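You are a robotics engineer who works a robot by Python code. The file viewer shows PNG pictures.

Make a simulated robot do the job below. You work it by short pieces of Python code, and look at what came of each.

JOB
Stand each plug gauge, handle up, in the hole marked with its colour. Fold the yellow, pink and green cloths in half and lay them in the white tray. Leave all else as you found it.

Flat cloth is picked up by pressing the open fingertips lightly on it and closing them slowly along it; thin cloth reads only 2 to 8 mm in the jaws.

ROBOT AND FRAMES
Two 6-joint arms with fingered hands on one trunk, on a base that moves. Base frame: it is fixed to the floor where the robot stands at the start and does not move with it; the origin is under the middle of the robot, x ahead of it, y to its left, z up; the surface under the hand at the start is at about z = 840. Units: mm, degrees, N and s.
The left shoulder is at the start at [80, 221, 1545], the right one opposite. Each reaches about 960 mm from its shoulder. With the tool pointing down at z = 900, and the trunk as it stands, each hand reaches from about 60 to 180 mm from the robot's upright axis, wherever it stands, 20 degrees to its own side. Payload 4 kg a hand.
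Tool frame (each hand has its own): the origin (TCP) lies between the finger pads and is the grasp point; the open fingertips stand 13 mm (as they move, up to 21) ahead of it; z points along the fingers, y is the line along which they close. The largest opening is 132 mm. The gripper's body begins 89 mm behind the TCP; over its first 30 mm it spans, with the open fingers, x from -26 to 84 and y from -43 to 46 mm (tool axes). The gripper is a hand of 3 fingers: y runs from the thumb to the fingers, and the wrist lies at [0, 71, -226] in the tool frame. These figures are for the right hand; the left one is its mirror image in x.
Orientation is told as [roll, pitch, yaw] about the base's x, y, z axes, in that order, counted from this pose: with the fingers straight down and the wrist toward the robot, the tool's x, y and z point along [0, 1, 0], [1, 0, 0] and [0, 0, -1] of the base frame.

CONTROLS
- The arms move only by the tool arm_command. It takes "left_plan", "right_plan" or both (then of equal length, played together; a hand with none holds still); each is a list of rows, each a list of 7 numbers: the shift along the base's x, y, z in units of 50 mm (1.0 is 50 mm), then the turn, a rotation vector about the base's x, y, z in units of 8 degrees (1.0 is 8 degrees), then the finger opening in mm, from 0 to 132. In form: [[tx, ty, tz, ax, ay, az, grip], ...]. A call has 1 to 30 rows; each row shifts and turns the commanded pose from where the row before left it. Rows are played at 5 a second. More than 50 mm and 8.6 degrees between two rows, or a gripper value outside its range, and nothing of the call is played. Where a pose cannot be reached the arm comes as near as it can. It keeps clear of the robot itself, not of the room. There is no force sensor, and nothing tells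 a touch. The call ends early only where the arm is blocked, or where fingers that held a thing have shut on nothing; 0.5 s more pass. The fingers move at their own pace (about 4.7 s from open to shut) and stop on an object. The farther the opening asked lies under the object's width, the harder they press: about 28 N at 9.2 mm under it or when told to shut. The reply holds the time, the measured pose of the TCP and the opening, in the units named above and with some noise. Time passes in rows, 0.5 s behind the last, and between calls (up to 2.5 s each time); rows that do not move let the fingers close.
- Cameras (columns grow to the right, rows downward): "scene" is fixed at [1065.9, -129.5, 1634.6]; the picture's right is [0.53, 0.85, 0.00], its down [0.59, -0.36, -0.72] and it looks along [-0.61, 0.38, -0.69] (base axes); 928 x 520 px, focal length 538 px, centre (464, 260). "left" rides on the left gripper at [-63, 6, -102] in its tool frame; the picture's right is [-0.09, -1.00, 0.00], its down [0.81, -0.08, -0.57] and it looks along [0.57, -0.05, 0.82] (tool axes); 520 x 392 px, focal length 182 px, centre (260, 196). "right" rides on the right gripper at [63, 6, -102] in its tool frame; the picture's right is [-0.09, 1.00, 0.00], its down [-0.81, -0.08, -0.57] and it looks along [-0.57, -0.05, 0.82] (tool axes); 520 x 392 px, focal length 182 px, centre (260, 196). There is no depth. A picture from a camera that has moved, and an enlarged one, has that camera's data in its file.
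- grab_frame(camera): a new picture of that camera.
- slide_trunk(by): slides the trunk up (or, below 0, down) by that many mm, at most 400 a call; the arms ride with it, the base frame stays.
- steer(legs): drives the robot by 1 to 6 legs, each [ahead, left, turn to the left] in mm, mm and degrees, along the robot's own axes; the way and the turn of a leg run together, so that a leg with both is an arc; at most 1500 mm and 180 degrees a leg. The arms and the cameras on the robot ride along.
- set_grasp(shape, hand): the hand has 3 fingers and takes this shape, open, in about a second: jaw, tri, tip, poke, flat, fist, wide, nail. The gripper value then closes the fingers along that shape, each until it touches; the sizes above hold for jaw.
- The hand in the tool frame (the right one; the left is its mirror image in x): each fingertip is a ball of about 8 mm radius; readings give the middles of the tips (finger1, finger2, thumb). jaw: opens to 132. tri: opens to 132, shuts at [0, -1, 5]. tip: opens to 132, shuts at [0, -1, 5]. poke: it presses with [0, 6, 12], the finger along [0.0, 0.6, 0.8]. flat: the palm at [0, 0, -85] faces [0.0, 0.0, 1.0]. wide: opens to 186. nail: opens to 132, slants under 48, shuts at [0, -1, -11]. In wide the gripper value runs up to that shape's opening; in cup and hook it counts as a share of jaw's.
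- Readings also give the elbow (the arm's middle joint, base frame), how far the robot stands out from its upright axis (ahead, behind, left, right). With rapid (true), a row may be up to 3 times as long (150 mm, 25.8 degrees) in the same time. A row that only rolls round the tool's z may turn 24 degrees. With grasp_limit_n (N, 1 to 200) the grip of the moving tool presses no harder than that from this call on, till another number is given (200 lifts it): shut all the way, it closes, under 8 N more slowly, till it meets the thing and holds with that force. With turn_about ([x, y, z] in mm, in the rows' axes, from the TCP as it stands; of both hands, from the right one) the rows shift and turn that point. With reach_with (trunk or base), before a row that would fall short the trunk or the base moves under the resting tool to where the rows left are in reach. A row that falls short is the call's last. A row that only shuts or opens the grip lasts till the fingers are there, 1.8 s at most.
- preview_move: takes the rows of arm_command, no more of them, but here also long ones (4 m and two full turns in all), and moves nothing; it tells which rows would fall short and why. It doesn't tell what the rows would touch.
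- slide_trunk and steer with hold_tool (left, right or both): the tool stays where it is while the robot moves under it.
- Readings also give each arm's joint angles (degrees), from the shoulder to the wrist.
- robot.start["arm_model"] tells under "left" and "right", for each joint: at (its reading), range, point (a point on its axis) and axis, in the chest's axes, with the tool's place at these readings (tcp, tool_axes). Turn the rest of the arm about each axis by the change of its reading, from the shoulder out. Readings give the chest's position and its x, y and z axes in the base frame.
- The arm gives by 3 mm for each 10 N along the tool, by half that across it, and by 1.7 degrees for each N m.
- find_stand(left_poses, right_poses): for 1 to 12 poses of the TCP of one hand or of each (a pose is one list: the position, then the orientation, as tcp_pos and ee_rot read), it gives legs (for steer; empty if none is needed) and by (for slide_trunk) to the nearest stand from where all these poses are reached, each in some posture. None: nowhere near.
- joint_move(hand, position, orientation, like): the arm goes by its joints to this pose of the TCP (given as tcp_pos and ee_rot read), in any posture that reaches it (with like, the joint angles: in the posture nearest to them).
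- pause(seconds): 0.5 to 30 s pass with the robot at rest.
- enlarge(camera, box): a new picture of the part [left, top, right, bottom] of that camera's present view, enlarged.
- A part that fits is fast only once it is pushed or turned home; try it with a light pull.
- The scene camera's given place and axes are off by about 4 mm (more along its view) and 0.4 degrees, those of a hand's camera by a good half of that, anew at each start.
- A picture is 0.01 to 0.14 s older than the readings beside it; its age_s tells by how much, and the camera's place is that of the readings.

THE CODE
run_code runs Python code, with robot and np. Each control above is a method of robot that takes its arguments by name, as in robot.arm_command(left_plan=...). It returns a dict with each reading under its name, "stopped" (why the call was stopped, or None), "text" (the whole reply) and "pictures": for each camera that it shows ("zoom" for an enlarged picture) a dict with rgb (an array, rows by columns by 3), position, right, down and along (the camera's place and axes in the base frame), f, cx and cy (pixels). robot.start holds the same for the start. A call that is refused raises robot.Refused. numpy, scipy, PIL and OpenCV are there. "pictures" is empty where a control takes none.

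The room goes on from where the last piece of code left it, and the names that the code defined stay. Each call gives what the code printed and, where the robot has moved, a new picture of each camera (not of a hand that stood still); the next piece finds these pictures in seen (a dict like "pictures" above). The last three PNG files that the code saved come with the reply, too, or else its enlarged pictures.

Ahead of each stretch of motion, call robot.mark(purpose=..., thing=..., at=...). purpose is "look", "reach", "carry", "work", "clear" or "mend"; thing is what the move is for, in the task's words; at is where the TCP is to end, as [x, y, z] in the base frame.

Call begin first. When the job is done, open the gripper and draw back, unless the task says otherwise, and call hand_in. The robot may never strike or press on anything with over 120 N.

Request:
begin()

```text
The code runs in /workdir/runs/start0.
time_s: 0.0
left_tcp_pos: [253.4, 741.0, 1011.5]
left_ee_rot: [0.0, 0.1, 0.0]
left_gripper_width: 131.8
left_shape: jaw
left_fingertips: [[-11.3, 74.1, 4.5], [12.6, 73.6, 5.5], [-1.0, -75.4, 4.7]]
left_joint angles: [65.0, 31.2, 0.0, 64.3, -38.3, -110.1, -73.8]
left_elbow: [176.0, 426.0, 1244.0]
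right_tcp_pos: [560.0, 92.8, 997.2]
right_ee_rot: [-0.1, 0.1, 0.0]
right_gripper_width: 131.8
right_shape: jaw
right_fingertips: [[11.8, 73.8, 4.2], [-12.4, 73.4, 4.1], [-0.3, -75.4, 3.8]]
right_joint angles: [-29.6, 46.4, 0.0, 34.8, 20.7, -115.7, 32.8]
right_elbow: [339.0, -74.0, 1314.0]
trunk travel left (down, up): [-798.0, 42.0]
robot x, y, heading: [0.4, -0.7, -0.2]
stands out: [700.0, 290.0, 790.0, 320.0]
chest position: [3.9, 3.5, 1545.1]
chest axes: [[1.0, 0.0, -0.0025], [0.0, 1.0, -0.0023], [0.0025, 0.0023, 1.0]]
at 0 s; pictures: scene, right, left
```

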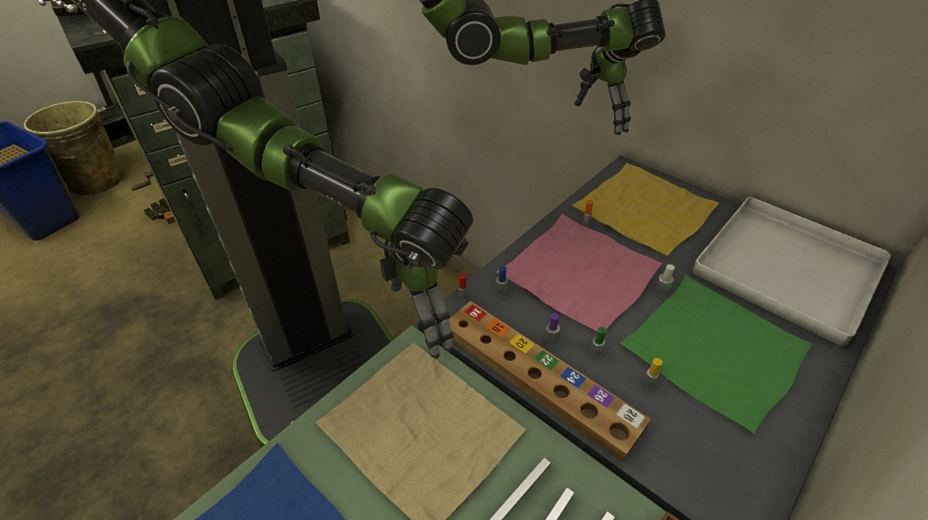

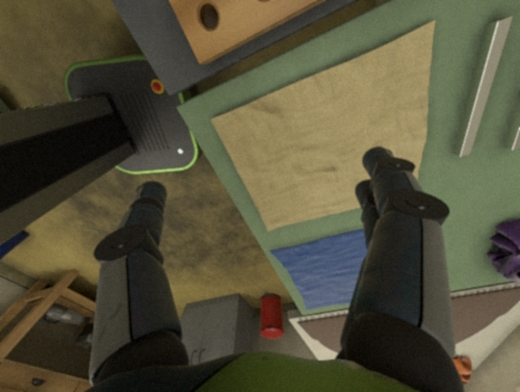

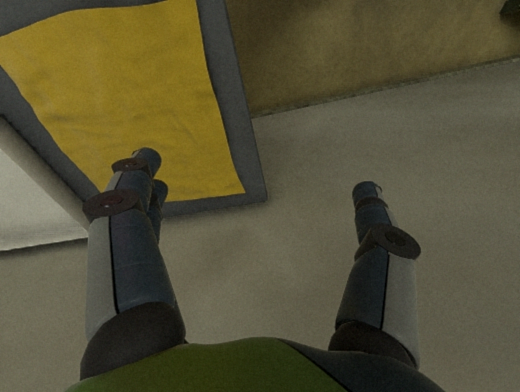

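```python
import numpy as np, json
from PIL import Image
print(robot.start.keys())
for k,v in robot.start.items():
    if k not in('pictures','text'): print(k, v)
for c,p in robot.start['pictures'].items():
    print(c,{k:v for k,v in p.items() if k!='rgb'})
r=robot.enlarge(camera='scene',box=[430,230,700,470])
print({k:v for k,v in r['pictures']['zoom'].items() if k!='rgb'}, r['pictures']['zoom']['rgb'].shape)
r=robot.enlarge(camera='scene',box=[480,130,920,450])
print(r['text'])
```

```text
dict_keys(['stopped', 'text', 'time_s', 'left_tcp_pos', 'left_ee_rot', 'left_gripper_width', 'left_shape', 'left_fingertips', 'left_joint angles', 'left_elbow', 'right_tcp_pos', 'right_ee_rot', 'right_gripper_width', 'right_shape', 'right_fingertips', 'right_joint angles', 'right_elbow', 'trunk travel left (down, up)', 'robot x, y, heading', 'stands out', 'chest position', 'chest axes', 'pictures', 'arm_model'])
stopped None
time_s 0.0
left_tcp_pos [253.4, 741.0, 1011.5]
left_ee_rot [0.0, 0.1, 0.0]
left_gripper_width 131.8
left_shape jaw
left_fingertips [[-11.3, 74.1, 4.5], [12.6, 73.6, 5.5], [-1.0, -75.4, 4.7]]
left_joint angles [65.0, 31.2, 0.0, 64.3, -38.3, -110.1, -73.8]
left_elbow [176.0, 426.0, 1244.0]
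right_tcp_pos [560.0, 92.8, 997.2]
right_ee_rot [-0.1, 0.1, 0.0]
right_gripper_width 131.8
right_shape jaw
right_fingertips [[11.8, 73.8, 4.2], [-12.4, 73.4, 4.1], [-0.3, -75.4, 3.8]]
right_joint angles [-29.6, 46.4, 0.0, 34.8, 20.7, -115.7, 32.8]
right_elbow [339.0, -74.0, 1314.0]
trunk travel left (down, up) [-798.0, 42.0]
robot x, y, heading [0.4, -0.7, -0.2]
stands out [700.0, 290.0, 790.0, 320.0]
chest position [3.9, 3.5, 1545.1]
chest axes [[1.0, 0.0, -0.0025], [0.0, 1.0, -0.0023], [0.0025, 0.0023, 1.0]]
arm_model {'left': {'at': [65.01, 31.24, 0.0, 64.33, -38.28, -110.08, -73.84], 'range': [[-107.0, 107.0], [-66.0, 124.0], [0.0, 0.0], [2.0, 147.0], [-164.0, 164.0], [-115.0, 115.0], [-172.0, 172.0]], 'point': [[75.9, 217.1, 104.4], [76.1, 217.3, 0.8], [101.0, 270.4, -95.2], [172.7, 423.6, -299.4], [220.4, 525.8, -326.2], [318.1, 735.5, -302.9], [273.3, 735.7, -356.7]], 'axis': [[-0.0025, -0.0023, 1.0], [0.9064, -0.4225, 0.0013], [0.0, 0.0, 0.0], [0.9064, -0.4225, 0.0013], [-0.4202, -0.9019, -0.1001], [0.7384, -0.2758, -0.6154], [0.6396, -0.0027, 0.7687]], 'slides': [False, False, False, False, False, False, False], 'tcp': [248.3, 736.3, -528.8], 'tool_axes': [[-0.0003, 1.0, 0.0038], [1.0, 0.0003, 0.0041], [0.0041, 0.0038, -1.0]]}, 'right': {'at': [-29.59, 46.44, 0.0, 34.78, 20.65, -115.74, 32.8], 'range': [[-107.0, 107.0], [-66.0, 124.0], [0.0, 0.0], [2.0, 147.0], [-164.0, 164.0], [-115.0, 115.0], [-172.0, 172.0]], 'point': [[75.9, -224.6, 103.4], [76.1, -224.4, -0.2], [147.2, -183.9, -77.4], [335.8, -76.8, -230.1], [424.9, -26.1, -284.0], [624.9, 87.5, -318.7], [580.1, 87.6, -372.5]], 'axis': [[0.0025, 0.0023, -1.0], [0.4937, -0.8696, -0.0007], [0.0, 0.0, 0.0], [0.4937, -0.8696, -0.0007], [0.8598, 0.4883, -0.1494], [0.4161, -0.8395, -0.3494], [-0.6401, 0.0026, -0.7683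]], 'slides': [False, False, False, False, False, False, False], 'tcp': [555.0, 88.2, -544.6], 'tool_axes': [[0.0002, 1.0, 0.0032], [1.0, -0.0002, 0.0035], [0.0035, 0.0032, -1.0]]}}
scene {'position': array([1065.9, -129.5, 1634.6]), 'right': array([0.5265, 0.8502, 0.    ]), 'down': array([ 0.5874, -0.3638, -0.723 ]), 'along': array([-0.6146,  0.3807, -0.6909]), 'f': 538.5, 'cx': 464.0, 'cy': 260.0, 'age_s': 0.039}
right {'position': array([ 565.7,  156.9, 1098.9]), 'right': array([ 9.957e-01, -9.270e-02, -1.000e-04]), 'down': array([-0.0758, -0.8141,  0.5758]), 'along': array([-0.0535, -0.5733, -0.8176]), 'f': 182.5, 'cx': 260.0, 'cy': 196.0, 'age_s': 0.05}
left {'position': array([ 259.2,  677.5, 1114. ]), 'right': array([-9.957e-01, -9.310e-02, -3.000e-04]), 'down': array([-0.0763,  0.8148,  0.5746]), 'along': array([-0.0532,  0.5722, -0.8184]), 'f': 182.5, 'cx': 260.0, 'cy': 196.0, 'age_s': 0.022}
{'position': array([1065.9, -129.5, 1634.6]), 'right': array([0.5265, 0.8502, 0.    ]), 'down': array([ 0.5874, -0.3638, -0.723 ]), 'along': array([-0.6146,  0.3807, -0.6909]), 'f': 1166.9, 'cx': 245.2, 'cy': 65.0, 'age_s': 0.039} (520, 928, 3)
1.63 times; it has an f, cx and cy of its own
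at 0 s; pictures: 002_zoom.png, 003_zoom.png
```

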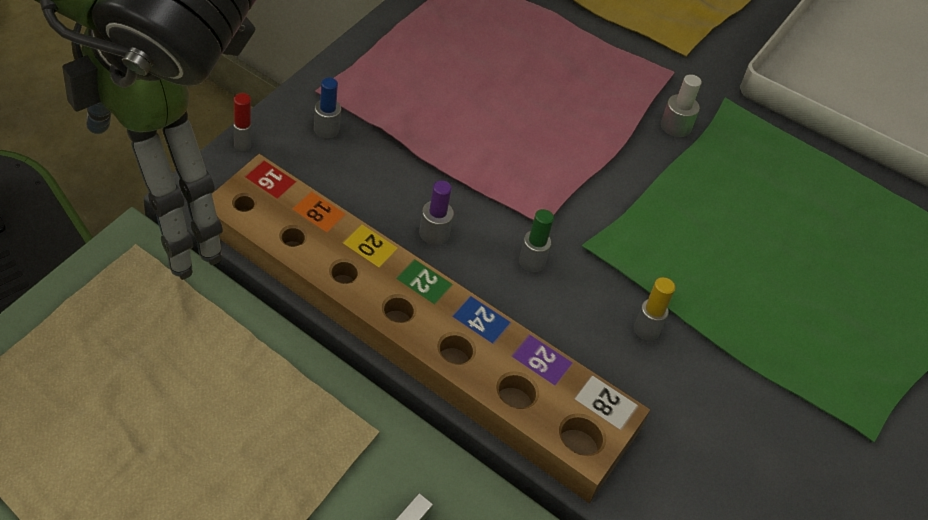

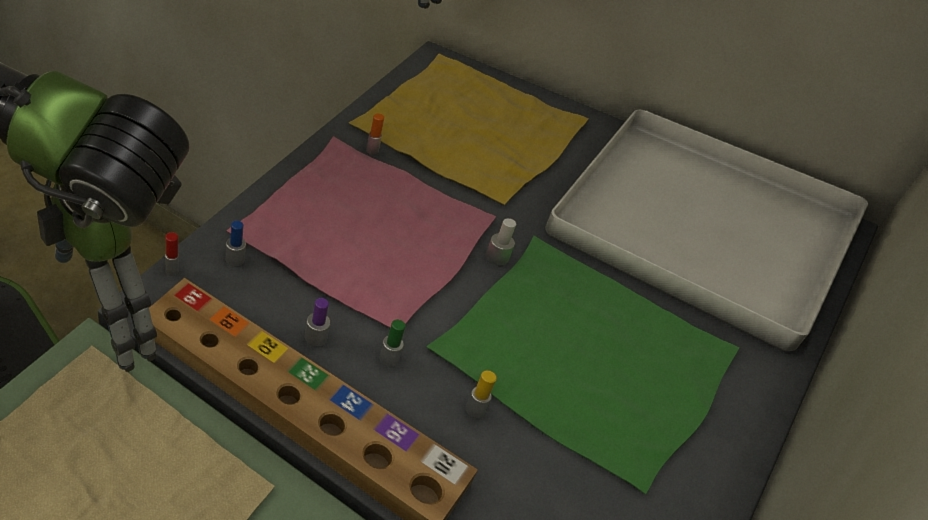

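```python
import cv2
S0=robot.start['pictures']
def ray(p,u,v):
    d=np.array(p['along'])+np.array(p['right'])*(u-p['cx'])/p['f']+np.array(p['down'])*(v-p['cy'])/p['f']
    return np.array(p['position'],float), d/np.linalg.norm(d)
def onz(p,u,v,z):
    o,d=ray(p,u,v); return o+d*(z-o[2])/d[2]
def proj(p,P):
    q=np.asarray(P,float)-np.array(p['position'])
    zz=q@np.array(p['along'])
    return np.stack([p['cx']+p['f']*(q@np.array(p['right']))/zz, p['cy']+p['f']*(q@np.array(p['down']))/zz],-1)
def tri(*obs):
    A=np.zeros((3,3));b=np.zeros(3)
    for p,u,v in obs:
        o,d=ray(p,u,v);M=np.eye(3)-np.outer(d,d);A+=M;b+=M@o
    X=np.linalg.solve(A,b)
    return X,[np.round(proj(p,X)-[u,v],1) for p,u,v in obs]
def zoom(cam,box):
    return robot.enlarge(camera=cam,box=box)['pictures']['zoom']
Z={}
Z['a']=zoom('scene',[430,255,584,341])
Z['b']=zoom('scene',[520,300,674,386])
Z['c']=zoom('scene',[520,372,674,458])
for k in Z: print(k,Z[k]['f'],Z[k]['cx'],Z[k]['cy'])
```

```text
a 3245.3 204.9 31.0
b 3245.3 -337.5 -240.2
c 3245.3 -337.5 -674.0
at 0 s; pictures: 004_zoom.png, 005_zoom.png, 006_zoom.png
```

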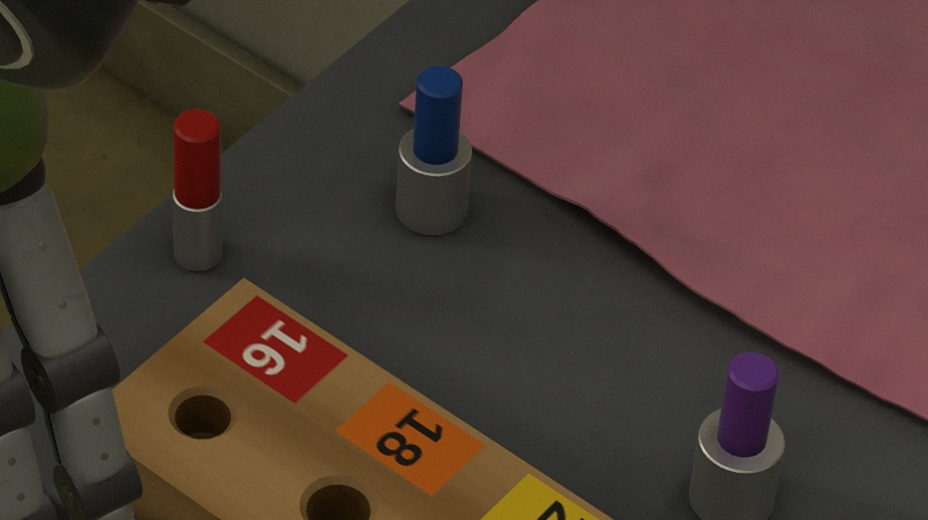

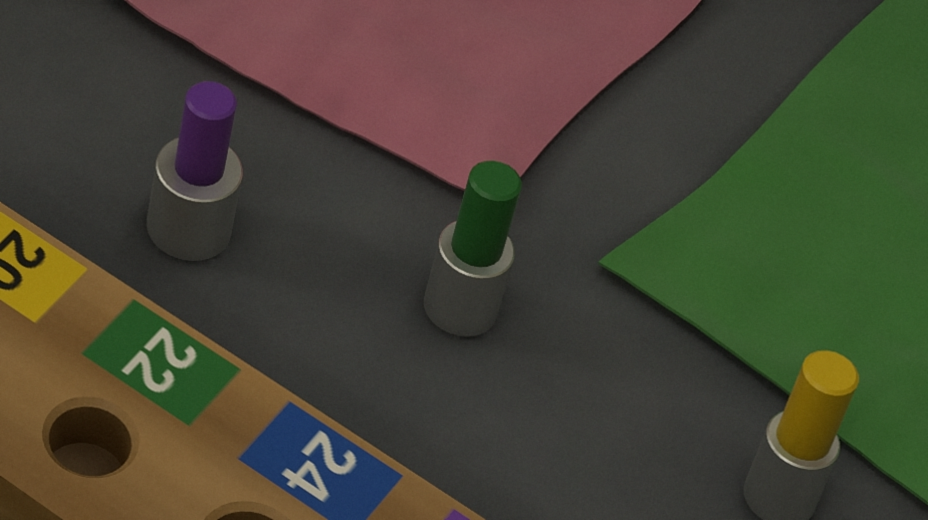

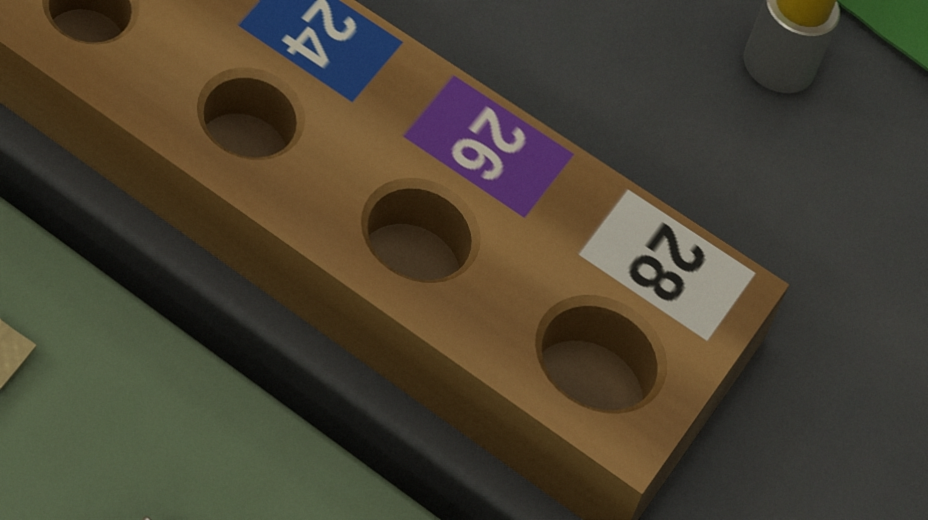

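```python
Z['r1']=zoom('right',[130,0,330,130])
Z['l1']=zoom('left',[0,0,300,226])
Z['d']=zoom('scene',[560,150,730,260])
for k in ['r1','l1','d']: print(k,Z[k]['f'],Z[k]['cx'],Z[k]['cy'],Z[k]['rgb'].shape)
```

```text
r1 474.6 338.0 509.6 (392, 520, 3)
l1 316.4 450.7 339.7 (392, 520, 3)
d 2545.9 -391.6 520.0 (520, 928, 3)
at 0 s; pictures: 007_zoom.png, 008_zoom.png, 009_zoom.png
```

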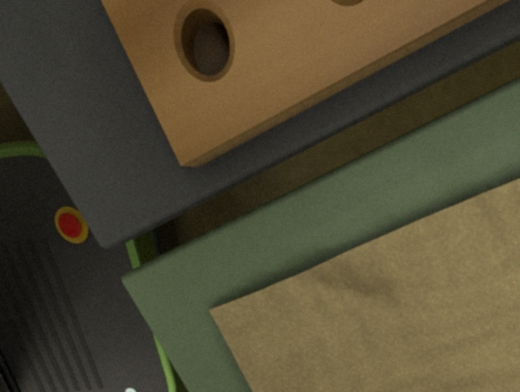

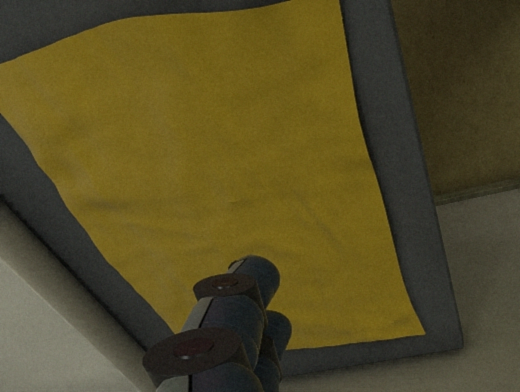

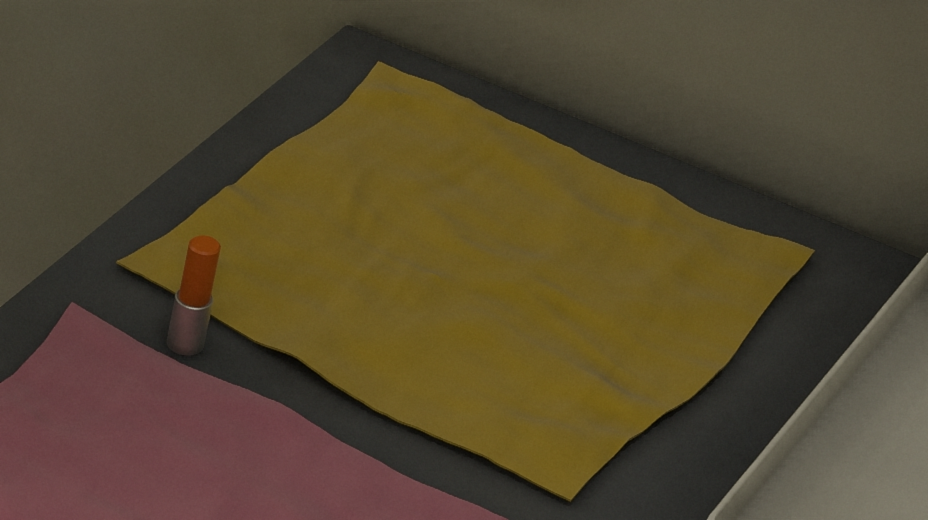

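```python
np.set_printoptions(precision=1,suppress=True,linewidth=160)
sc=S0['scene']
z2=dict(sc); z2.update(f=1166.9,cx=245.2,cy=65.0)
print('hole16',tri((Z['a'],203,414),(Z['r1'],205,44)))
print('ycorner',tri((Z['d'],379,62),(Z['l1'],425,334)))
print('tcorner',tri((Z['d'],348,25),(Z['l1'],464,346)))
print('tan',tri((z2,134,244),(Z['r1'],211,310)))
print('green tbl',tri((z2,133,208),(Z['r1'],122,278)))
for z in (840,):
  for n,uv in dict(y1=(632,164),y2=(718,203),y3=(669,254),y4=(573,206),p1=(562,214),p2=(661,263),p3=(606,329),p4=(508,262),g1=(686,277),g2=(811,344),g3=(754,432),g4=(622,343),
     tc=(622,156),tr=(895,268),tb=(778,520),t1=(750,197),t2=(890,254),t3=(850,343),t4=(694,270),red=(463,291),blue=(502,283),purple=(553,333),green=(599,345),yellow=(652,376),white=(666,283),orange=(587,219),b1=(470,303),b2=(650,420),b3=(624,459)).items():
    print(n,onz(sc,*uv,z))
```

```text
hole16 (array([523.2, 202.4, 864.1]), [array([-9.8,  1.4]), array([  1.6, -11.4])])
ycorner (array([269.5, 867.3, 838.2]), [array([-2.4,  1.3]), array([-0.7,  1.3])])
tcorner (array([226.6, 884.7, 832.3]), [array([-4.6,  2.1]), array([-1.3,  2.2])])
tan (array([498.7, 109.2, 846. ]), [array([-2.2, -1. ]), array([ 2.6, -3.5])])
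green tbl (array([459. , 127.7, 841.9]), [array([-3.4, -2. ]), array([ 4.8, -5.3])])
y1 [281.1 875.5 840. ]
y2 [511.8 931.4 840. ]
y3 [576.3 694.9 840. ]
y4 [337.4 627.7 840. ]
p1 [347.3 586.  840. ]
p2 [587.1 659.1 840. ]
p3 [659.7 436.7 840. ]
p4 [413.6 384.7 840. ]
g1 [644.  671.8 840. ]
g2 [884.3 732.5 840. ]
g3 [942.3 493.2 840. ]
g4 [699.9 439.  840. ]
tc [239.2 880.1 840. ]
tr [ 857.  1066.1  840. ]
tb [1047.6  405.9  840. ]
t1 [ 536.8 1017.   840. ]
t2 [ 827.8 1100.9  840. ]
t3 [920.6 795.5 840. ]
t4 [638.5 702.  840. ]
red [434.8 259.  840. ]
blue [457.8 338.6 840. ]
purple [614.7 345.8 840. ]
green [681.1 400.  840. ]
yellow [780.3 432.8 840. ]
white [634.3 623.6 840. ]
orange [392.3 623.5 840. ]
b1 [469.6 253.8 840. ]
b2 [839.4 367.3 840. ]
b3 [865.9 284.2 840. ]
at 0 s; pictures: none, as the robot has not moved
```

```python
from scipy.spatial.transform import Rotation as Ro
from scipy.optimize import least_squares
AM=robot.start['arm_model']
R0=np.array([[0,1,0],[1,0,0],[0,0,-1.]]).T
def rpy2R(r): return Ro.from_euler('xyz',r,degrees=True).as_matrix()@R0
def R2rpy(R): return Ro.from_matrix(R@R0.T).as_euler('xyz',degrees=True)
def rot(a,deg):
    a=np.array(a,float);a/=np.linalg.norm(a);t=np.radians(deg)
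    K=np.array([[0,-a[2],a[1]],[a[2],0,-a[0]],[-a[1],a[0],0]])
    return np.eye(3)+np.sin(t)*K+(1-np.cos(t))*K@K
JI=[0,1,3,4,5,6]
def fk(h,q,pts=False):
    m=AM[h];R=np.eye(3);t=np.zeros(3);P=[]
    for k,i in enumerate(JI):
        p=np.array(m['point'][i]);P.append(R@p+t)
        Ri=rot(m['axis'][i],q[k]-m['at'][i]); t=R@(p-Ri@p)+t; R=R@Ri
    T=R@np.array(m['tcp'])+t; RR=R@np.array(m['tool_axes']).T
    return (T,RR,P) if pts else (T,RR)
for h in AM:
    q=[AM[h]['at'][i] for i in JI]
    T,R,P=fk(h,q,True); print(h,T,[np.round(np.linalg.norm(P[i+1]-P[i])) for i in range(5)],[R.T@(p-T) for p in P[4:]],R.T@np.array(AM[h]['axis'][6]))
    T,R,P=fk(h,[0,0,0,0,0,0],True);print(T,R,np.array(P))
# room
for n,uv in dict(base1=(440,262),base2=(470,280),base0=(350,225),rb1=(233,365),rb2=(270,440),rb3=(340,300),rb4=(393,335),cab1=(215,298),cab2=(348,243)).items(): print(n,onz(sc,*uv,0))
print(onz(S0['left'],260,116,0),onz(S0['left'],519,57,0))
Z['e']=zoom('scene',[680,180,910,350])
Z['f']=zoom('scene',[180,180,520,460])
Z['g']=zoom('scene',[640,250,928,520])
```

```text
left [ 248.3  736.3 -528.8] [np.float64(104.0), np.float64(377.0), np.float64(116.0), np.float64(233.0), np.float64(70.0)] [array([   0. ,   70.7, -225.6]), array([   0. ,   25.7, -172. ])] [ 0.   0.6 -0.8]
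[ 169.2  219.5 -934.2] [[ 0.   0.8  0.6]
 [ 1.  -0.   0. ]
 [ 0.   0.6 -0.8]] [[  75.9  217.1  104.4]
 [  76.1  217.4    0.8]
 [ 114.9  218.2 -374. ]
 [  77.2  218.5 -483.7]
 [  77.8  219.  -716.2]
 [  78.   219.2 -786.2]]
right [ 555.    88.2 -544.6] [np.float64(104.0), np.float64(377.0), np.float64(116.0), np.float64(233.0), np.float64(70.0)] [array([   0. ,   70.7, -225.7]), array([  -0. ,   25.7, -172. ])] [ 0.  -0.6  0.8]
[ 169.3 -222.2 -935.3] [[ 0.   0.8  0.6]
 [ 1.  -0.   0. ]
 [ 0.   0.6 -0.8]] [[  75.9 -224.6  103.4]
 [  76.1 -224.4   -0.2]
 [ 115.  -223.6 -375.1]
 [  77.3 -223.2 -484.6]
 [  77.9 -222.7 -717.2]
 [  78.1 -222.6 -787.3]]
base1 [-432.7  675.2    0. ]
base2 [-270.7  728.3    0. ]
base0 [-874.2  440.    -0. ]
rb1 [-360.5 -237.5    0. ]
rb2 [   0.3 -212.2    0. ]
rb3 [-453.7  217.1    0. ]
rb4 [-177.6  320.5    0. ]
cab1 [-733.2 -213.4    0. ]
cab2 [-760.7  382.    -0. ]
[238.6 901.3   0. ] [-989.3  517.5    0. ]
at 0 s; pictures: 010_zoom.png, 011_zoom.png, 012_zoom.png
```

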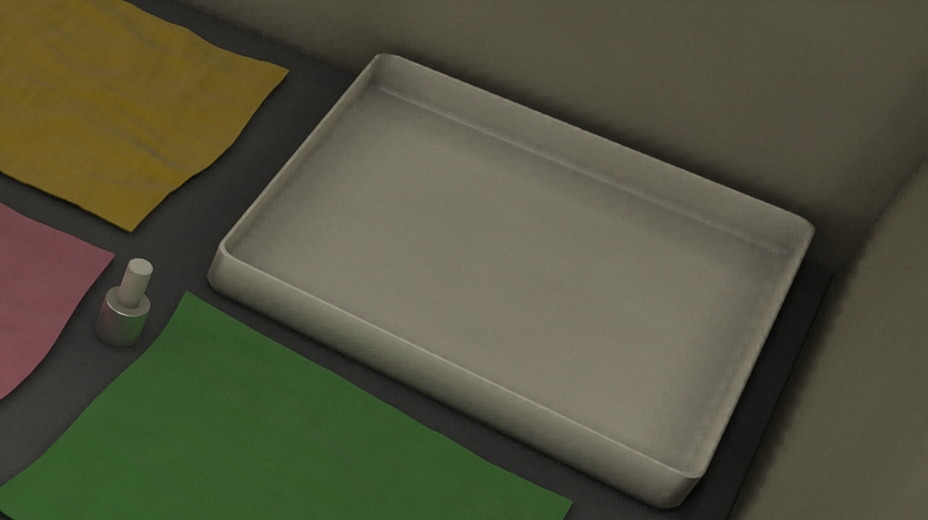

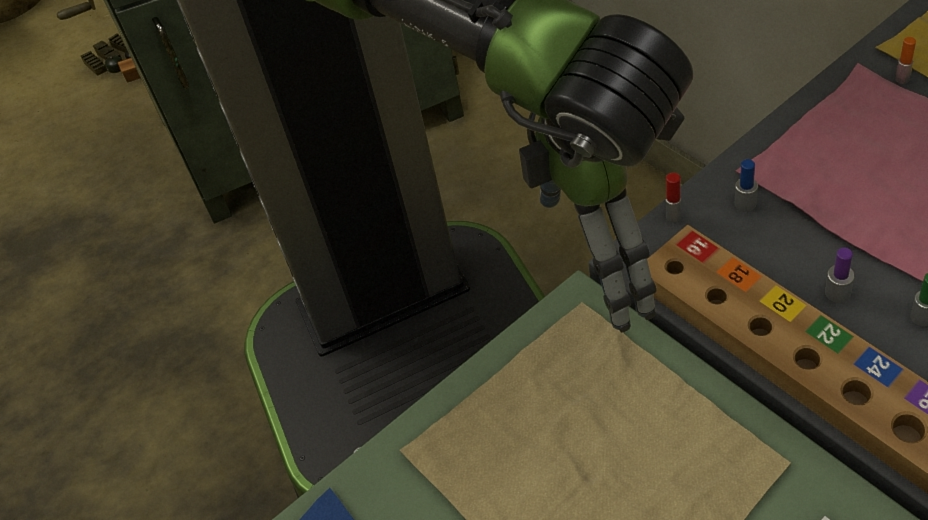

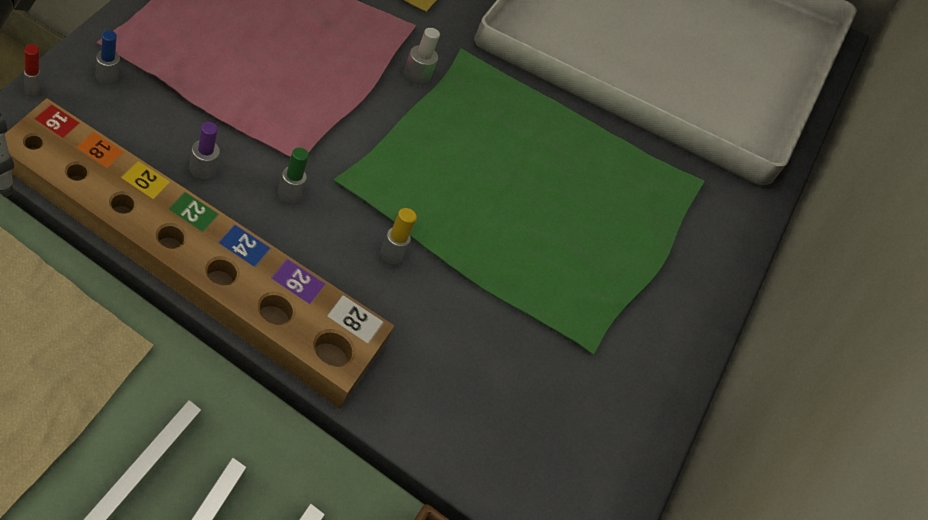

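```python
TH=17.0
RT=rot([0,0,1],TH)
def T2B(p): return RT@np.array(p,float)
def B2T(p): return RT.T@np.array(p,float)
zt=838
for n,uv in dict(y1=(632,164),y2=(718,203),y3=(669,254),y4=(573,206),p1=(562,214),p2=(661,263),p3=(606,329),p4=(508,262),g1=(686,277),g2=(811,344),g3=(754,432),g4=(622,343),
     tc=(622,156),tb=(778,520),red=(463,288),blue=(502,279),purple=(553,329),green=(599,341),yellow=(652,372),white=(666,279),orange=(587,216),b3=(624,459)).items():
    print(n,B2T(onz(sc,*uv,zt)))
e=Z['e']
print('table far corner',B2T(onz(e,833,272,zt)),B2T(onz(e,730,519,zt)))
for z in (868,873,878):
  print(z,[B2T(onz(e,*uv,z)) for uv in [(379,51),(818,226),(702,483),(214,246)]])
print('tray bottom',[B2T(onz(e,*uv,zt)) for uv in [(204,286),(678,513)]])
print('tray floor',[B2T(onz(e,*uv,zt+3)) for uv in [(380,88),(790,252)]])
print('dark tbl near corner',B2T(onz(Z['r1'],105,248,836)), 'green',B2T(onz(Z['r1'],122,278,840)))
print('walls',B2T(onz(S0['left'],260,116,0)),B2T(onz(S0['left'],519,57,0)))
for n,p,uv in [('h16','a',(203,414)),('h22','b',(90,437)),('h24','c',(250,114)),('h26','c',(420,231)),('h28','c',(601,354))]: print(n,B2T(onz(Z[p],*uv,864)))
for z in (100,150,200):print([B2T(onz(sc,*uv,z)) for uv in [(233,365),(270,440),(352,300),(393,335)]])
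print([B2T(onz(S0['right'],*uv,150)) for uv in [(66,68),(145,56),(200,160),(120,172)]])
```

```text
y1 [523.7 758.  838. ]
y2 [761.2 744.  838. ]
y3 [753.7 498.3 838. ]
y4 [505. 504. 838.]
p1 [502.3 461.1 838. ]
p2 [753.6 460.9 838. ]
p3 [758.  226.3 838. ]
p4 [506.8 248.7 838. ]
g1 [811.8 456.4 838. ]
g2 [1060.   444.1  838. ]
g3 [1045.4  197.7  838. ]
g4 [797.2 216.9 838. ]
tc [484.8 774.7 838. ]
tb [1120.8   83.2  838. ]
red [484.8 128.2 838. ]
blue [528.6 200.5 838. ]
purple [682.8 160.4 838. ]
green [762.9 192.9 838. ]
yellow [868.6 195.  838. ]
white [783.3 423.7 838. ]
orange [550.4 493.4 838. ]
b3 [911.   19.8 838. ]
table far corner [1135.3  771.5  838. ] [1135.6  493.3  838. ]
868 [array([813.6, 770.4, 868. ]), array([1111.9,  770. ,  868. ]), array([1110.8,  476.2,  868. ]), array([810.6, 479.8, 868. ])]
873 [array([814.7, 762.5, 873. ]), array([1111. ,  762.1,  873. ]), array([1110. ,  470.3,  873. ]), array([811.8, 473.8, 873. ])]
878 [array([815.8, 754.7, 878. ]), array([1110.2,  754.3,  878. ]), array([1109.1,  464.3,  878. ]), array([812.9, 467.8, 878. ])]
tray bottom [array([815.6, 473.4, 838. ]), array([1111.1,  477.7,  838. ])]
tray floor [array([825.9, 765.9, 841. ]), array([1107.9,  769.7,  841. ])]
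dark tbl near corner [470.6   1.  836. ] green [471.8 -13.2 840. ]
walls [491.7 792.2   0. ] [-794.8  784.1    0. ]
h16 [561.4  43.1 864. ]
h22 [723.   42.5 864. ]
h24 [777.2  42.  864. ]
h26 [831.3  41.7 864. ]
h28 [885.4  41.8 864. ]
[array([-328.8, -140.9,  100. ]), array([   2.1, -217.3,  100. ]), array([-253.1,  323.1,  100. ]), array([-11.4, 309.9, 100. ])]
[array([-286.1, -150.5,  150. ]), array([  34. , -224.4,  150. ]), array([-212.9,  298.4,  150. ]), array([ 20.9, 285.6, 150. ])]
[array([-243.4, -160.1,  200. ]), array([  65.9, -231.5,  200. ]), array([-172.7,  273.7,  200. ]), array([ 53.3, 261.3, 200. ])]
[array([-177.9,  296.6,  150. ]), array([162.2, 200.9, 150. ]), array([ 116.4, -278.8,  150. ]), array([-356.1, -166. ,  150. ])]
at 0 s; pictures: none, as the robot has not moved
```

```python
LO=np.array([AM['left']['range'][i][0] for i in JI]);HI=np.array([AM['left']['range'][i][1] for i in JI])
def ik(h,P,R,seed):
    def f(q):
        T,RR=fk(h,q); return np.r_[T-P,200*Ro.from_matrix(RR@R.T).as_rotvec()]
    s=least_squares(f,np.clip(seed,LO+.1,HI-.1),bounds=(LO,HI),max_nfev=60,xtol=1e-6,ftol=1e-6)
    return s.x,np.linalg.norm(s.fun)
def ikT(h,stand,pT,rpyT,seed=None):
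    # stand=(u,v,heading rel. table,chest z); pose in table axes
    Rs=rot([0,0,1],stand[2]); P=Rs.T@(np.array(pT,float)-[stand[0]+3.5*np.cos(np.radians(stand[2])),stand[1]+4,stand[3]]); R=Rs.T@(rpy2R(rpyT) if np.ndim(rpyT)==1 else rpyT)
    seeds=[seed] if seed is not None else [[0,30,50,0,-90,0],[0,30,50,20,-60,140],[0,30,50,-20,-60,-140]]
    best=None
    for s in seeds:
        q,e=ik(h,P,R,np.array(s,float))
        if best is None or e<best[1]-1e-3: best=(q,e)
        if e<.05: break
    return best
def rng(h,st,p,r):
    ok=[z for z in range(1147,1590,40) if ikT(h,(*st,z),p,r)[1]<.5]
    return (min(ok),max(ok)) if ok else None
for st in [(240,420,0),(300,420,0),(340,420,0)]:
    print(st)
    for n,pl,pr,r in [('yel',(632,715,846),(632,525,846),(0,0,0)),('pink',(630,445,846),(630,255,846),(0,0,0)),('green',(928,425,846),(928,235,846),(0,0,0)),
        ('trayhi',(980,712,990),(980,522,990),(0,-30,0)),('trayfar',(1080,712,970),(1080,522,970),(0,-40,0)),('traylo',(865,712,860),(865,522,860),(0,-30,0))]:
        print('  ',n,rng('left',st,pl,r),rng('right',st,pr,r))
Z['w1']=zoom('scene',[540,0,720,140]);Z['w2']=zoom('scene',[330,160,530,370])
```

```text
(240, 420, 0)
   yel (1587, 1587) (1507, 1587)
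   pink (1547, 1587) (1587, 1587)
   green None (1307, 1307)
   trayhi (1427, 1587) (1307, 1427)
   trayfar (1227, 1427) None
   traylo (1387, 1587) (1347, 1467)
(300, 420, 0)
   yel (1587, 1587) (1507, 1587)
   pink (1547, 1587) (1587, 1587)
   green None (1427, 1427)
   trayhi (1507, 1587) (1427, 1547)
   trayfar (1347, 1547) (1187, 1387)
   traylo (1427, 1587) (1347, 1547)
(340, 420, 0)
   yel (1587, 1587) (1507, 1587)
   pink (1547, 1587) (1587, 1587)
   green (1427, 1427) None
   trayhi (1507, 1587) (1467, 1587)
   trayfar (1387, 1587) (1267, 1467)
   traylo (1427, 1587) (1387, 1587)
at 0 s; pictures: 013_zoom.png, 014_zoom.png
```

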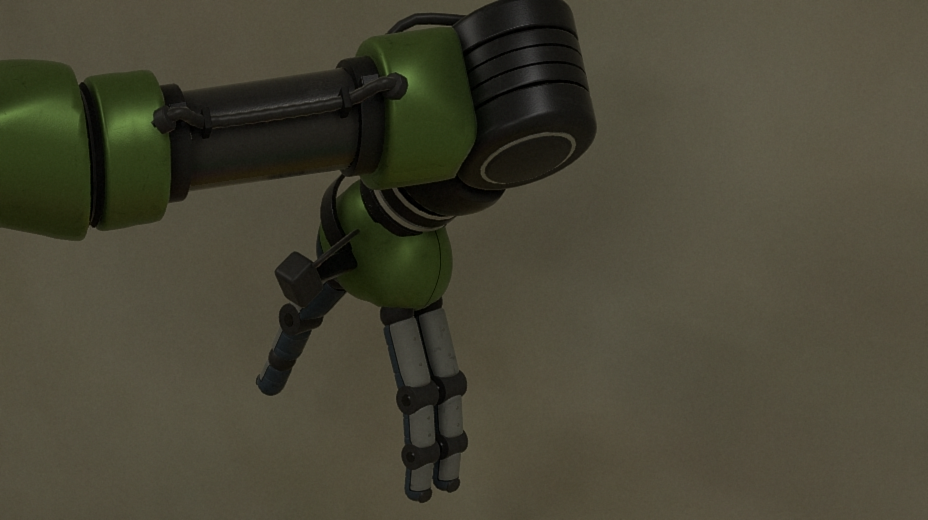

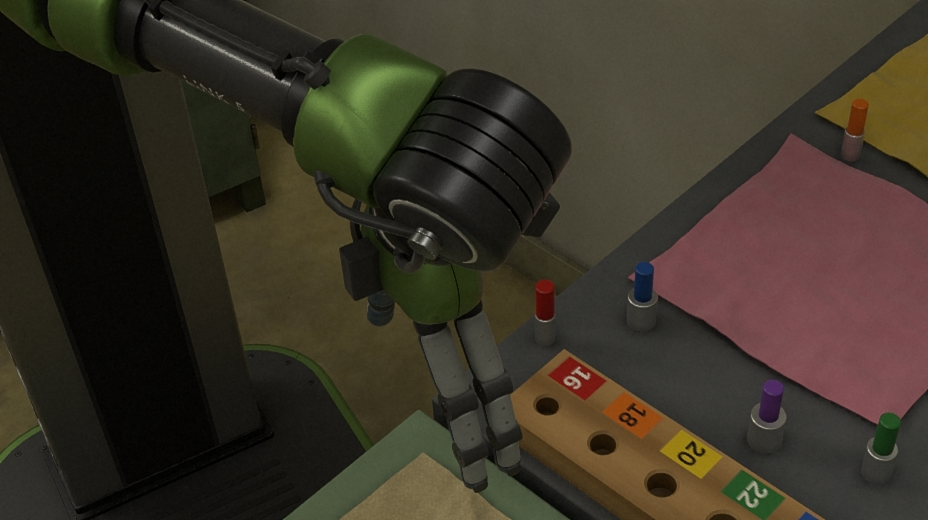

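```python
def Rt(yaw,roll=0,pitch=0): return rot([0,1,0],pitch)@rot([1,0,0],roll)@rot([0,0,1],yaw)@R0
SEED={'left':[0,40,50,60,-80,60],'right':[0,40,50,-60,-80,-60]}
def ik2(h,st,p,R):
    best=None
    for s in ([0,40,50,50,-80,70],[0,40,50,-50,-80,-70],[0,40,50,50,-80,-70],[0,40,50,-50,-80,70]):
        q,e=ikT(h,st,p,R,s)
        if best is None or e<best[1]: best=(q,e)
        if e<.05:break
    return best
def rng2(h,st,p,R,mg=3):
    ok=[]
    for z in range(1187,1590,50):
        q,e=ik2(h,(*st,z),p,R)
        if e<.5 and np.all(q>LO+mg) and np.all(q<HI-mg) and q[2]>20: ok.append(z)
    return (min(ok),max(ok)) if ok else None
import time;t0=time.time()
for st in [(250,420,0),(310,420,0)]:
    print(st)
    for n,p in [('red',(485,128,890)),('redup',(485,128,980)),('h16',(561,42,950)),('h28',(885,42,950)),('or',(550,493,890)),('orup',(550,493,980)),('wh',(783,424,890))]:
        print('  ',n,rng2('right',st,p,Rt(-90)))
    for n,pl,pr,ro,pi in [('yel',(725,625,850),(540,625,850),0,0),('yelup',(725,625,1000),(540,625,1000),0,0),('pink',(725,350,850),(540,350,850),0,0),('greenRfar',(835,328,850),(1020,328,850),0,0),('greenLfar',(1020,328,850),(835,328,850),0,0),
        ('trayhi',(1050,740,970),(865,740,970),25,-20),('traylo',(1050,640,860),(865,640,860),35,-20),('trayhiR',(865,680,970),(1050,680,970),25,-20),('trayloR',(865,570,860),(1050,570,860),35,-20)]:
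        print('  ',n,rng2('left',st,pl,Rt(90,ro,pi)),rng2('right',st,pr,Rt(-90,ro,pi)))
print(time.time()-t0)
print(robot.find_stand(right_poses=[list(T2B([1100,400,900]))+[0,0,-73]]))
```

```text
(250, 420, 0)
   red (1537, 1587)
   redup None
   h16 None
   h28 (1437, 1537)
   or (1237, 1587)
   orup (1337, 1587)
   wh (1237, 1587)
   yel (1387, 1587) (1187, 1587)
   yelup (1537, 1587) (1287, 1587)
   pink (1187, 1587) (1287, 1587)
   greenRfar (1187, 1487) (1187, 1237)
   greenLfar None (1237, 1537)
   trayhi (1187, 1487) (1187, 1487)
   traylo (1187, 1337) (1187, 1437)
   trayhiR (1337, 1587) None
   trayloR (1187, 1587) None
(310, 420, 0)
   red (1587, 1587)
   redup None
   h16 None
   h28 (1487, 1587)
   or (1237, 1587)
   orup (1337, 1587)
   wh (1287, 1587)
   yel (1387, 1587) (1187, 1587)
   yelup (1537, 1587) (1287, 1587)
   pink (1187, 1587) (1337, 1587)
   greenRfar (1187, 1537) (1187, 1387)
   greenLfar (1187, 1287) (1287, 1587)
   trayhi (1237, 1587) (1187, 1537)
   traylo (1187, 1437) (1187, 1487)
   trayhiR (1387, 1587) (1187, 1337)
   trayloR (1237, 1587) (1187, 1287)
15.228626728057861
{'stopped': None, 'text': 'legs: [[375.0, 375.0, 0.0], [0.0, 0.0, 30.0]]\nby: -400.0', 'legs': [[375.0, 375.0, 0.0], [0.0, 0.0, 30.0]], 'by': -400.0, 'pictures': {}}
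at 0 s; pictures: scene
```

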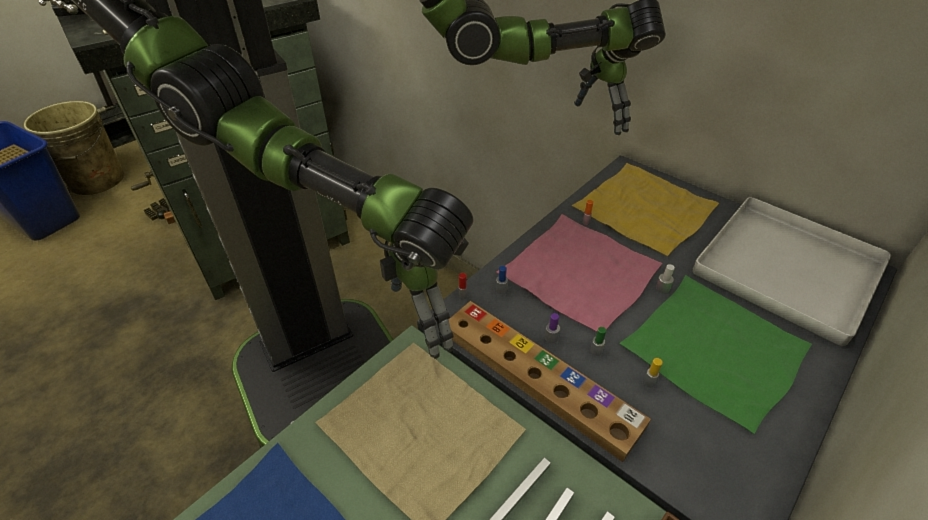

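```python
st=(240,250,0)
for n,p in [('red',(485,128,888)),('redup',(485,128,985)),('h16',(561,42,975)),('h28',(885,42,895)),('h28up',(885,42,975)),('or',(550,493,888)),('orup',(550,493,980)),('wh',(783,424,888)),('yel',(869,195,888))]:
    print('  ',n,rng2('right',st,p,Rt(-90)))
print('park',rng2('left',st,(725,625,1000),Rt(90)),rng2('left',st,(725,640,1060),Rt(90)))
cur={k:v for k,v in robot.start.items()}
def pose(h,r=None):
    r=r or cur
    return np.array(r[h+'_tcp_pos'],float),rpy2R(r[h+'_ee_rot'])
from scipy.spatial.transform import Slerp
def rows_from(P,Rs,G):
    out=[]
    for i in range(1,len(P)):
        d=(np.array(P[i])-np.array(P[i-1]))/50; w=np.degrees(Ro.from_matrix(Rs[i]@Rs[i-1].T).as_rotvec())/8
        out.append([float(x) for x in (*d,*w,G[i])])
    return out
def line(P0,Rr0,P1,Rr1,n,g0,g1,ease=True,bulge=(0,0,0)):
    s=np.linspace(0,1,n+1)
    if ease:
        v=np.minimum(1,np.minimum(np.arange(n)+1,n-np.arange(n))/2.5); s=np.r_[0,np.cumsum(v)/v.sum()]
    s=np.clip(s,0,1)
    sl=Slerp([0,1],Ro.from_matrix([Rr0,Rr1]))
    return [np.array(P0)+(np.array(P1)-P0)*x+np.array(bulge)*4*x*(1-x) for x in s],list(sl(s).as_matrix()),[g0+(g1-g0)*x for x in s]
Pl,Rl=pose('left');Pr,Rr=pose('right')
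L=line(Pl,Rl,[485,385,1050],Rt(90),15,131,60)
Rg=line(Pr,Rr,[250,-122,1035],Rt(-90),15,131,45)
lp,rp=rows_from(*L),rows_from(*Rg)
print(robot.preview_move(left_plan=lp,right_plan=rp)['text'])
for h,X,q in (('left',L,[65,31,64,-38,-110,-74]),('right',Rg,[-29.6,46,35,20,-115,33])):
    for P,R in zip(X[0],X[1]):
        q,e=ikT(h,(0,0,0,1545),P,R,q);print(h,P,q,round(e,1))
```

```text
red (1387, 1587)
   redup (1487, 1587)
   h16 (1537, 1587)
   h28 (1337, 1537)
   h28up (1387, 1587)
   or (1187, 1587)
   orup (1237, 1587)
   wh (1187, 1537)
   yel (1237, 1537)
park None None
left hand would fall short: row 2, 3, 4, 5, 6, 7, 8, 9, 10, 11, 12, 13, 14, 15 (row 2: joint 5 at its end (1 is at the shoulder); short by 13.0 mm and 3.0 degrees; no clear posture reaches the last pose from here; it does with the base 0.0 mm ahead and 200.0 to the left; it does with the tool turned by [21.0, -21.0, 0.0] degrees about the base axes; with reach_with the robot looks for a place from which the rows are in reach)
right hand would fall short: row 1, 2, 3, 4, 5, 6, 7, 8, 9, 10, 11, 12, 13, 14, 15 (row 1: joint 5 at its end (1 is at the shoulder); short by 11.0 mm and 2.0 degrees; another posture of the arm reaches the last pose; with reach_with the robot looks for a place from which the rows are in reach)
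left fingertips at the last pose, as now bent (base frame): [[496.0, 457.0, 1047.0], [472.0, 457.0, 1047.0], [484.0, 308.0, 1047.0]]
right fingertips at the last pose, as now bent (base frame): [[260.0, -197.0, 1031.0], [236.0, -197.0, 1031.0], [249.0, -48.0, 1032.0]]
left [ 253.4  741.  1011.5] [  64.8   31.8   62.6  -38.3 -109.5  -73.1] 0.0
left [ 260.3  730.4 1012.6] [  63.9   31.1   64.   -37.6 -112.2  -70.5] 0.0
left [ 274.1  709.1 1014.9] [  62.2   29.3   66.5  -35.9 -115.   -65.4] 10.7
left [ 291.4  682.6 1017.8] [  60.4   25.8   70.6  -32.8 -115.   -58.9] 36.8
left [ 308.7  656.  1020.7] [  58.5   21.2   76.5  -28.6 -115.   -50.8] 60.2
left [ 326.   629.4 1023.6] [  56.3   16.2   82.9  -23.1 -115.   -40.7] 79.9
left [ 343.3  602.9 1026.4] [  53.9   11.5   88.7  -16.2 -115.   -28.4] 95.1
left [ 360.6  576.3 1029.3] [  51.     7.7   93.3   -8.2 -115.   -14.4] 105.2
left [ 377.8  549.7 1032.2] [  47.8    5.1   96.7    0.4 -115.     0.8] 109.9
left [ 395.1  523.1 1035.1] [  44.4    3.8   99.     9.2 -115.    16.4] 109.1
left [ 412.4  496.6 1037.9] [  41.1    3.7  100.3   17.5 -115.    31.4] 103.1
left [ 429.7  470.  1040.8] [  38.     4.5  100.8   25.  -115.    45.3] 92.3
left [ 447.   443.4 1043.7] [  35.2    6.   100.6   31.3 -115.    57.8] 77.6
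left [ 464.3  416.9 1046.6] [  32.5    7.9   99.9   36.4 -115.    68.9] 59.7
left [ 478.1  395.6 1048.9] [  30.3    9.5   99.2   39.5 -115.    76.8] 43.7
left [ 485.  385. 1050.] [  29.2   10.4   98.8   40.7 -115.    80.5] 35.2
right [560.   92.8 997.2] [ -29.6   48.2   30.8   20.3 -114.    32.1] 0.0
right [550.7  86.4 998.3] [ -29.3   46.2   34.1   22.  -115.    35.5] 6.3
right [ 532.2   73.6 1000.6] [ -28.8   42.4   39.6   25.5 -115.    42.4] 21.8
right [ 509.1   57.5 1003.4] [ -28.2   28.4   64.2   30.5 -115.    54.1] 32.5
right [ 486.    41.5 1006.2] [ -27.3   20.4   77.6   34.1 -115.    62.4] 32.4
right [ 462.8   25.5 1009. ] [ -26.2   14.6   86.9   36.8 -115.    69.5] 28.3
right [ 439.7    9.4 1011.9] [ -25.     9.7   94.4   39.  -115.    75.9] 22.0
right [ 416.6   -6.6 1014.7] [ -23.6    5.4  100.9   40.8 -115.    81.8] 14.3
right [ 393.4  -22.6 1017.5] [ -22.1    1.3  106.7   42.1 -115.    87.2] 5.7
right [ 370.3  -38.6 1020.3] [ -20.4   -3.2  112.3   42.9 -114.    92.1] 0.0
right [ 347.2  -54.7 1023.2] [ -18.9   -8.4  118.1   42.7 -111.    96.3] 0.0
right [ 324.   -70.7 1026. ] [ -17.2  -13.8  123.5   42.2 -107.8   99.9] 0.0
right [ 300.9  -86.7 1028.8] [ -15.2  -19.4  128.3   41.5 -104.3  102.9] 0.0
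right [ 277.8 -102.8 1031.6] [ -12.8  -25.1  132.8   40.6 -100.6  105.1] 0.0
right [ 259.3 -115.6 1033.9] [-10.4 -29.9 136.   39.9 -97.6 106.3] 0.0
right [ 250. -122. 1035.] [ -9.1 -32.3 137.4  39.6 -96.  106.7] 0.0
at 0 s; pictures: scene
```

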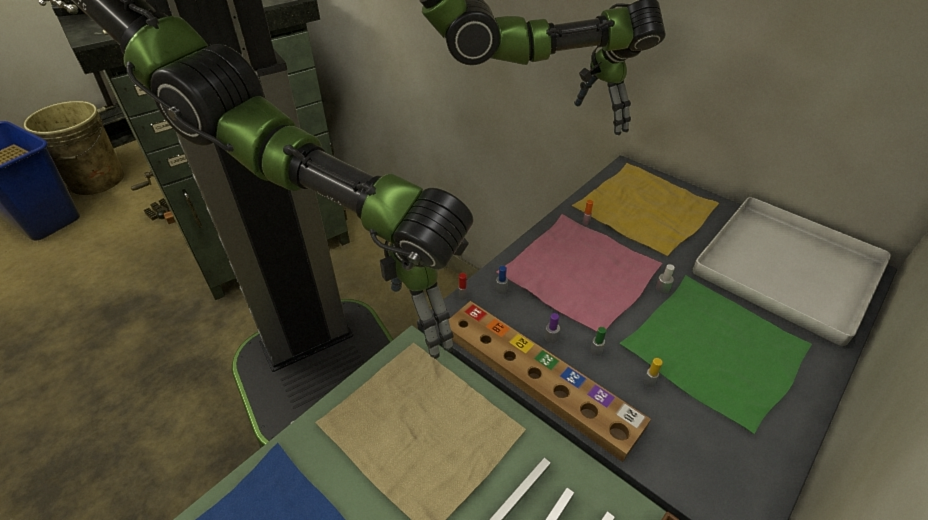

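```python
def caps(h,q,Pc,Rc,g=50):
    T,R,P=fk(h,q,True); W=lambda p:Rc@p+Pc; sx=1 if h=='right' else -1
    t=lambda x,y,z:W(T+R@np.array([x*sx,y,z]))
    return dict(up=(W(P[1]),W(P[2]),65),fore=(W(P[3]),W(P[4]),50),elb=(W(P[2]),W(P[3]),62),wrist=(W(P[4]),W(P[4]),66),palm=(W(P[4]),t(0,0,-115),48),cam=(t(63,6,-102),t(63,6,-110),26),
                fin=(t(0,g/2+8,0),t(0,30,-90),24),thumb=(t(0,-g/2-8,3),t(0,-35,-90),15))
def segd(a,b,c,d):
    s=np.linspace(0,1,15)[:,None];A=a+(b-a)*s;B=c+(d-c)*s
    return np.linalg.norm(A[:,None]-B[None],axis=2).min()
def clear(cl,cr):
    return min((round(segd(a[0],a[1],b[0],b[1])-a[2]-b[2]),n,m) for n,a in cl.items() for m,b in cr.items())
def wall(c):
    return round(min(790-max(a[0][1],a[1][1])-a[2] for a in c.values())),round(min(1140-max(a[0][0],a[1][0])-a[2] for a in c.values()))
def chestT(st): return np.array([st[0]+3.5,st[1]+4,st[3]]),rot([0,0,1],st[2])
st=(255,280,0,1545)
ql,e=ik2('left',st,(700,610,1020),Rt(90,0,-20));print(ql,e,wall(caps('left',ql,*chestT(st))))
GY=-118
for n,p in [('red',(485,128,888)),('redup',(485,128,985)),('h16',(561,42,975)),('h28',(885,42,890)),('h28up',(885,42,975)),('or',(550,493,888)),('orup',(550,493,975)),('wh',(783,424,888)),('whup',(783,424,975)),('yel',(869,195,888))]:
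    q,e=ikT('right',st,p,Rt(GY),[0,0,110,40,-96,106]);print(n,q,round(e,1),clear(caps('left',ql,*chestT(st)),caps('right',q,*chestT(st))))
qr,e=ikT('right',st,(492,125,985),Rt(GY),[0,0,110,40,-96,106])
def q6(h,r=None): return np.array((r or cur)[h+'_joint angles'])[JI]
def chest(r=None):
    r=r or cur; A=np.array(r['chest axes']).T; U,_,V=np.linalg.svd(A); return np.array(r['chest position']),U@V
def easing(n,a=2.5,b=2.5):
    v=np.minimum(1,np.minimum((np.arange(n)+1)/a,(n-np.arange(n))/b)); return np.clip(np.r_[0,np.cumsum(v)/v.sum()],0,1)
def jpath(h,q1,n,g0,g1,via=None):
    q0=q6(h);Pc,Rc=chest();P=[];Rs=[];G=[];P0,Rr0=pose(h);T,R=fk(h,q0);dP=P0-(Rc@T+Pc);dR=Ro.from_matrix(Rr0@(Rc@R).T).as_rotvec()
    for s in easing(n):
        q=q0+(q1-q0)*s+(0 if via is None else np.array(via)*4*s*(1-s))
        T,R=fk(h,q);P.append(Rc@T+Pc+dP*(1-s));Rs.append(Ro.from_rotvec(dR*(1-s)).as_matrix()@Rc@R);G.append(g0+(g1-g0)*s)
    return P,Rs,G
L=jpath('left',ql,19,131,60);Rg=jpath('right',qr,19,131,40,via=[0,0,0,0,5,0])
lp,rp=rows_from(*L),rows_from(*Rg)
for a,b in zip(L[0],Rg[0]):print(a,B2T(a),b)
def mx(p): p=np.array(p);return np.linalg.norm(p[:,:3],axis=1).max()*50,np.linalg.norm(p[:,3:6],axis=1).max()*8
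print(mx(lp),mx(rp))
print(robot.preview_move(left_plan=lp,right_plan=rp)['text'])
```

```text
[  31.9   -5.8  112.5   46.3 -108.7   65.7] 5.774426131249357e-13 (43, 390)
red [ -2.5 -39.2 115.7  39.4 -60.4 105.3] 0.0 (312, 'up', 'up')
redup [ -2.6 -42.6 133.5  35.5 -71.7 115. ] 0.0 (296, 'up', 'palm')
h16 [ 22.8 -26.8 124.4  39.7 -92.5  98.9] 0.0 (279, 'up', 'up')
h28 [  8.9  25.5  52.5  40.5 -68.7  97. ] 0.0 (312, 'up', 'up')
h28up [  8.9  22.5  71.6  37.8 -81.2 107.5] 0.0 (312, 'up', 'up')
or [-61.    5.2  80.3   7.6 -45.5 172. ] 19.0 (56, 'elb', 'wrist')
orup [-60.6   4.4  95.8   7.2 -60.1 172. ] 23.8 (50, 'elb', 'palm')
wh [-36.   23.4  55.4  23.7 -44.5 142.1] 0.0 (111, 'thumb', 'palm')
whup [-36.   20.7  74.2  19.  -59.5 149.6] 0.0 (120, 'thumb', 'palm')
yel [ -8.2  22.   57.6  37.  -59.3 112.6] 0.0 (307, 'up', 'up')
[ 253.4  741.  1011.5] [ 459.   634.5 1011.5] [560.   92.8 997.2]
[ 265.6  737.6 1007.6] [ 469.7  627.7 1007.6] [561.4  85.  986.8]
[ 289.3  729.8 1001. ] [ 490.1  613.3 1001. ] [562.4  68.9 967.5]
[317.5 718.3 994.8] [513.6 594.1 994.8] [560.4  47.8 945.9]
[343.6 704.7 990.5] [534.6 573.5 990.5] [554.7  26.  927.3]
[367.5 689.2 987.7] [552.9 551.6 987.7] [545.6   4.  911.6]
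[388.9 671.7 986.2] [568.3 528.6 986.2] [533.  -17.7 898.8]
[407.8 652.4 985.8] [580.8 504.6 985.8] [517.4 -38.9 889. ]
[424.2 631.3 986. ] [590.2 479.7 986. ] [498.8 -59.1 882.2]
[437.9 608.4 986.8] [596.6 453.8 986.8] [477.8 -78.1 878.5]
[449.  583.9 987.9] [600.1 427.1 987.9] [454.5 -95.4 877.7]
[457.5 557.7 989.4] [600.6 399.6 989.4] [ 429.5 -110.9  880. ]
[463.5 529.9 991.3] [598.2 371.2 991.3] [ 403.2 -124.3  885.3]
[467.  500.6 993.5] [593.  342.2 993.5] [ 375.9 -135.5  893.7]
[468.  469.8 996.2] [584.9 312.4 996.2] [ 348.1 -144.4  905. ]
[466.5 437.7 999.7] [574.1 282.2 999.7] [ 320.3 -151.   919.4]
[ 462.4  404.4 1004.1] [ 560.4  251.5 1004.1] [ 292.9 -155.3  936.7]
[ 455.7  370.2 1009.6] [ 544.   220.8 1009.6] [ 266.3 -157.3  956.9]
[ 448.4  342.3 1015.1] [ 528.9  196.3 1015.1] [ 245.9 -157.3  975.1]
[ 444.1  328.3 1018.2] [ 520.7  184.1 1018.2] [ 236.  -156.8  984.9]
(np.float64(35.31154374441566), np.float64(6.837549067882935)) (np.float64(33.4635805324301), np.float64(7.284846334642585))
every row is in reach
left fingertips at the last pose, as now bent (base frame): [[456.0, 401.0, 1019.0], [433.0, 401.0, 1011.0], [444.0, 252.0, 1016.0]]
right fingertips at the last pose, as now bent (base frame): [[210.0, -229.0, 981.0], [189.0, -218.0, 981.0], [269.0, -92.0, 982.0]]
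at 0 s; pictures: scene
```

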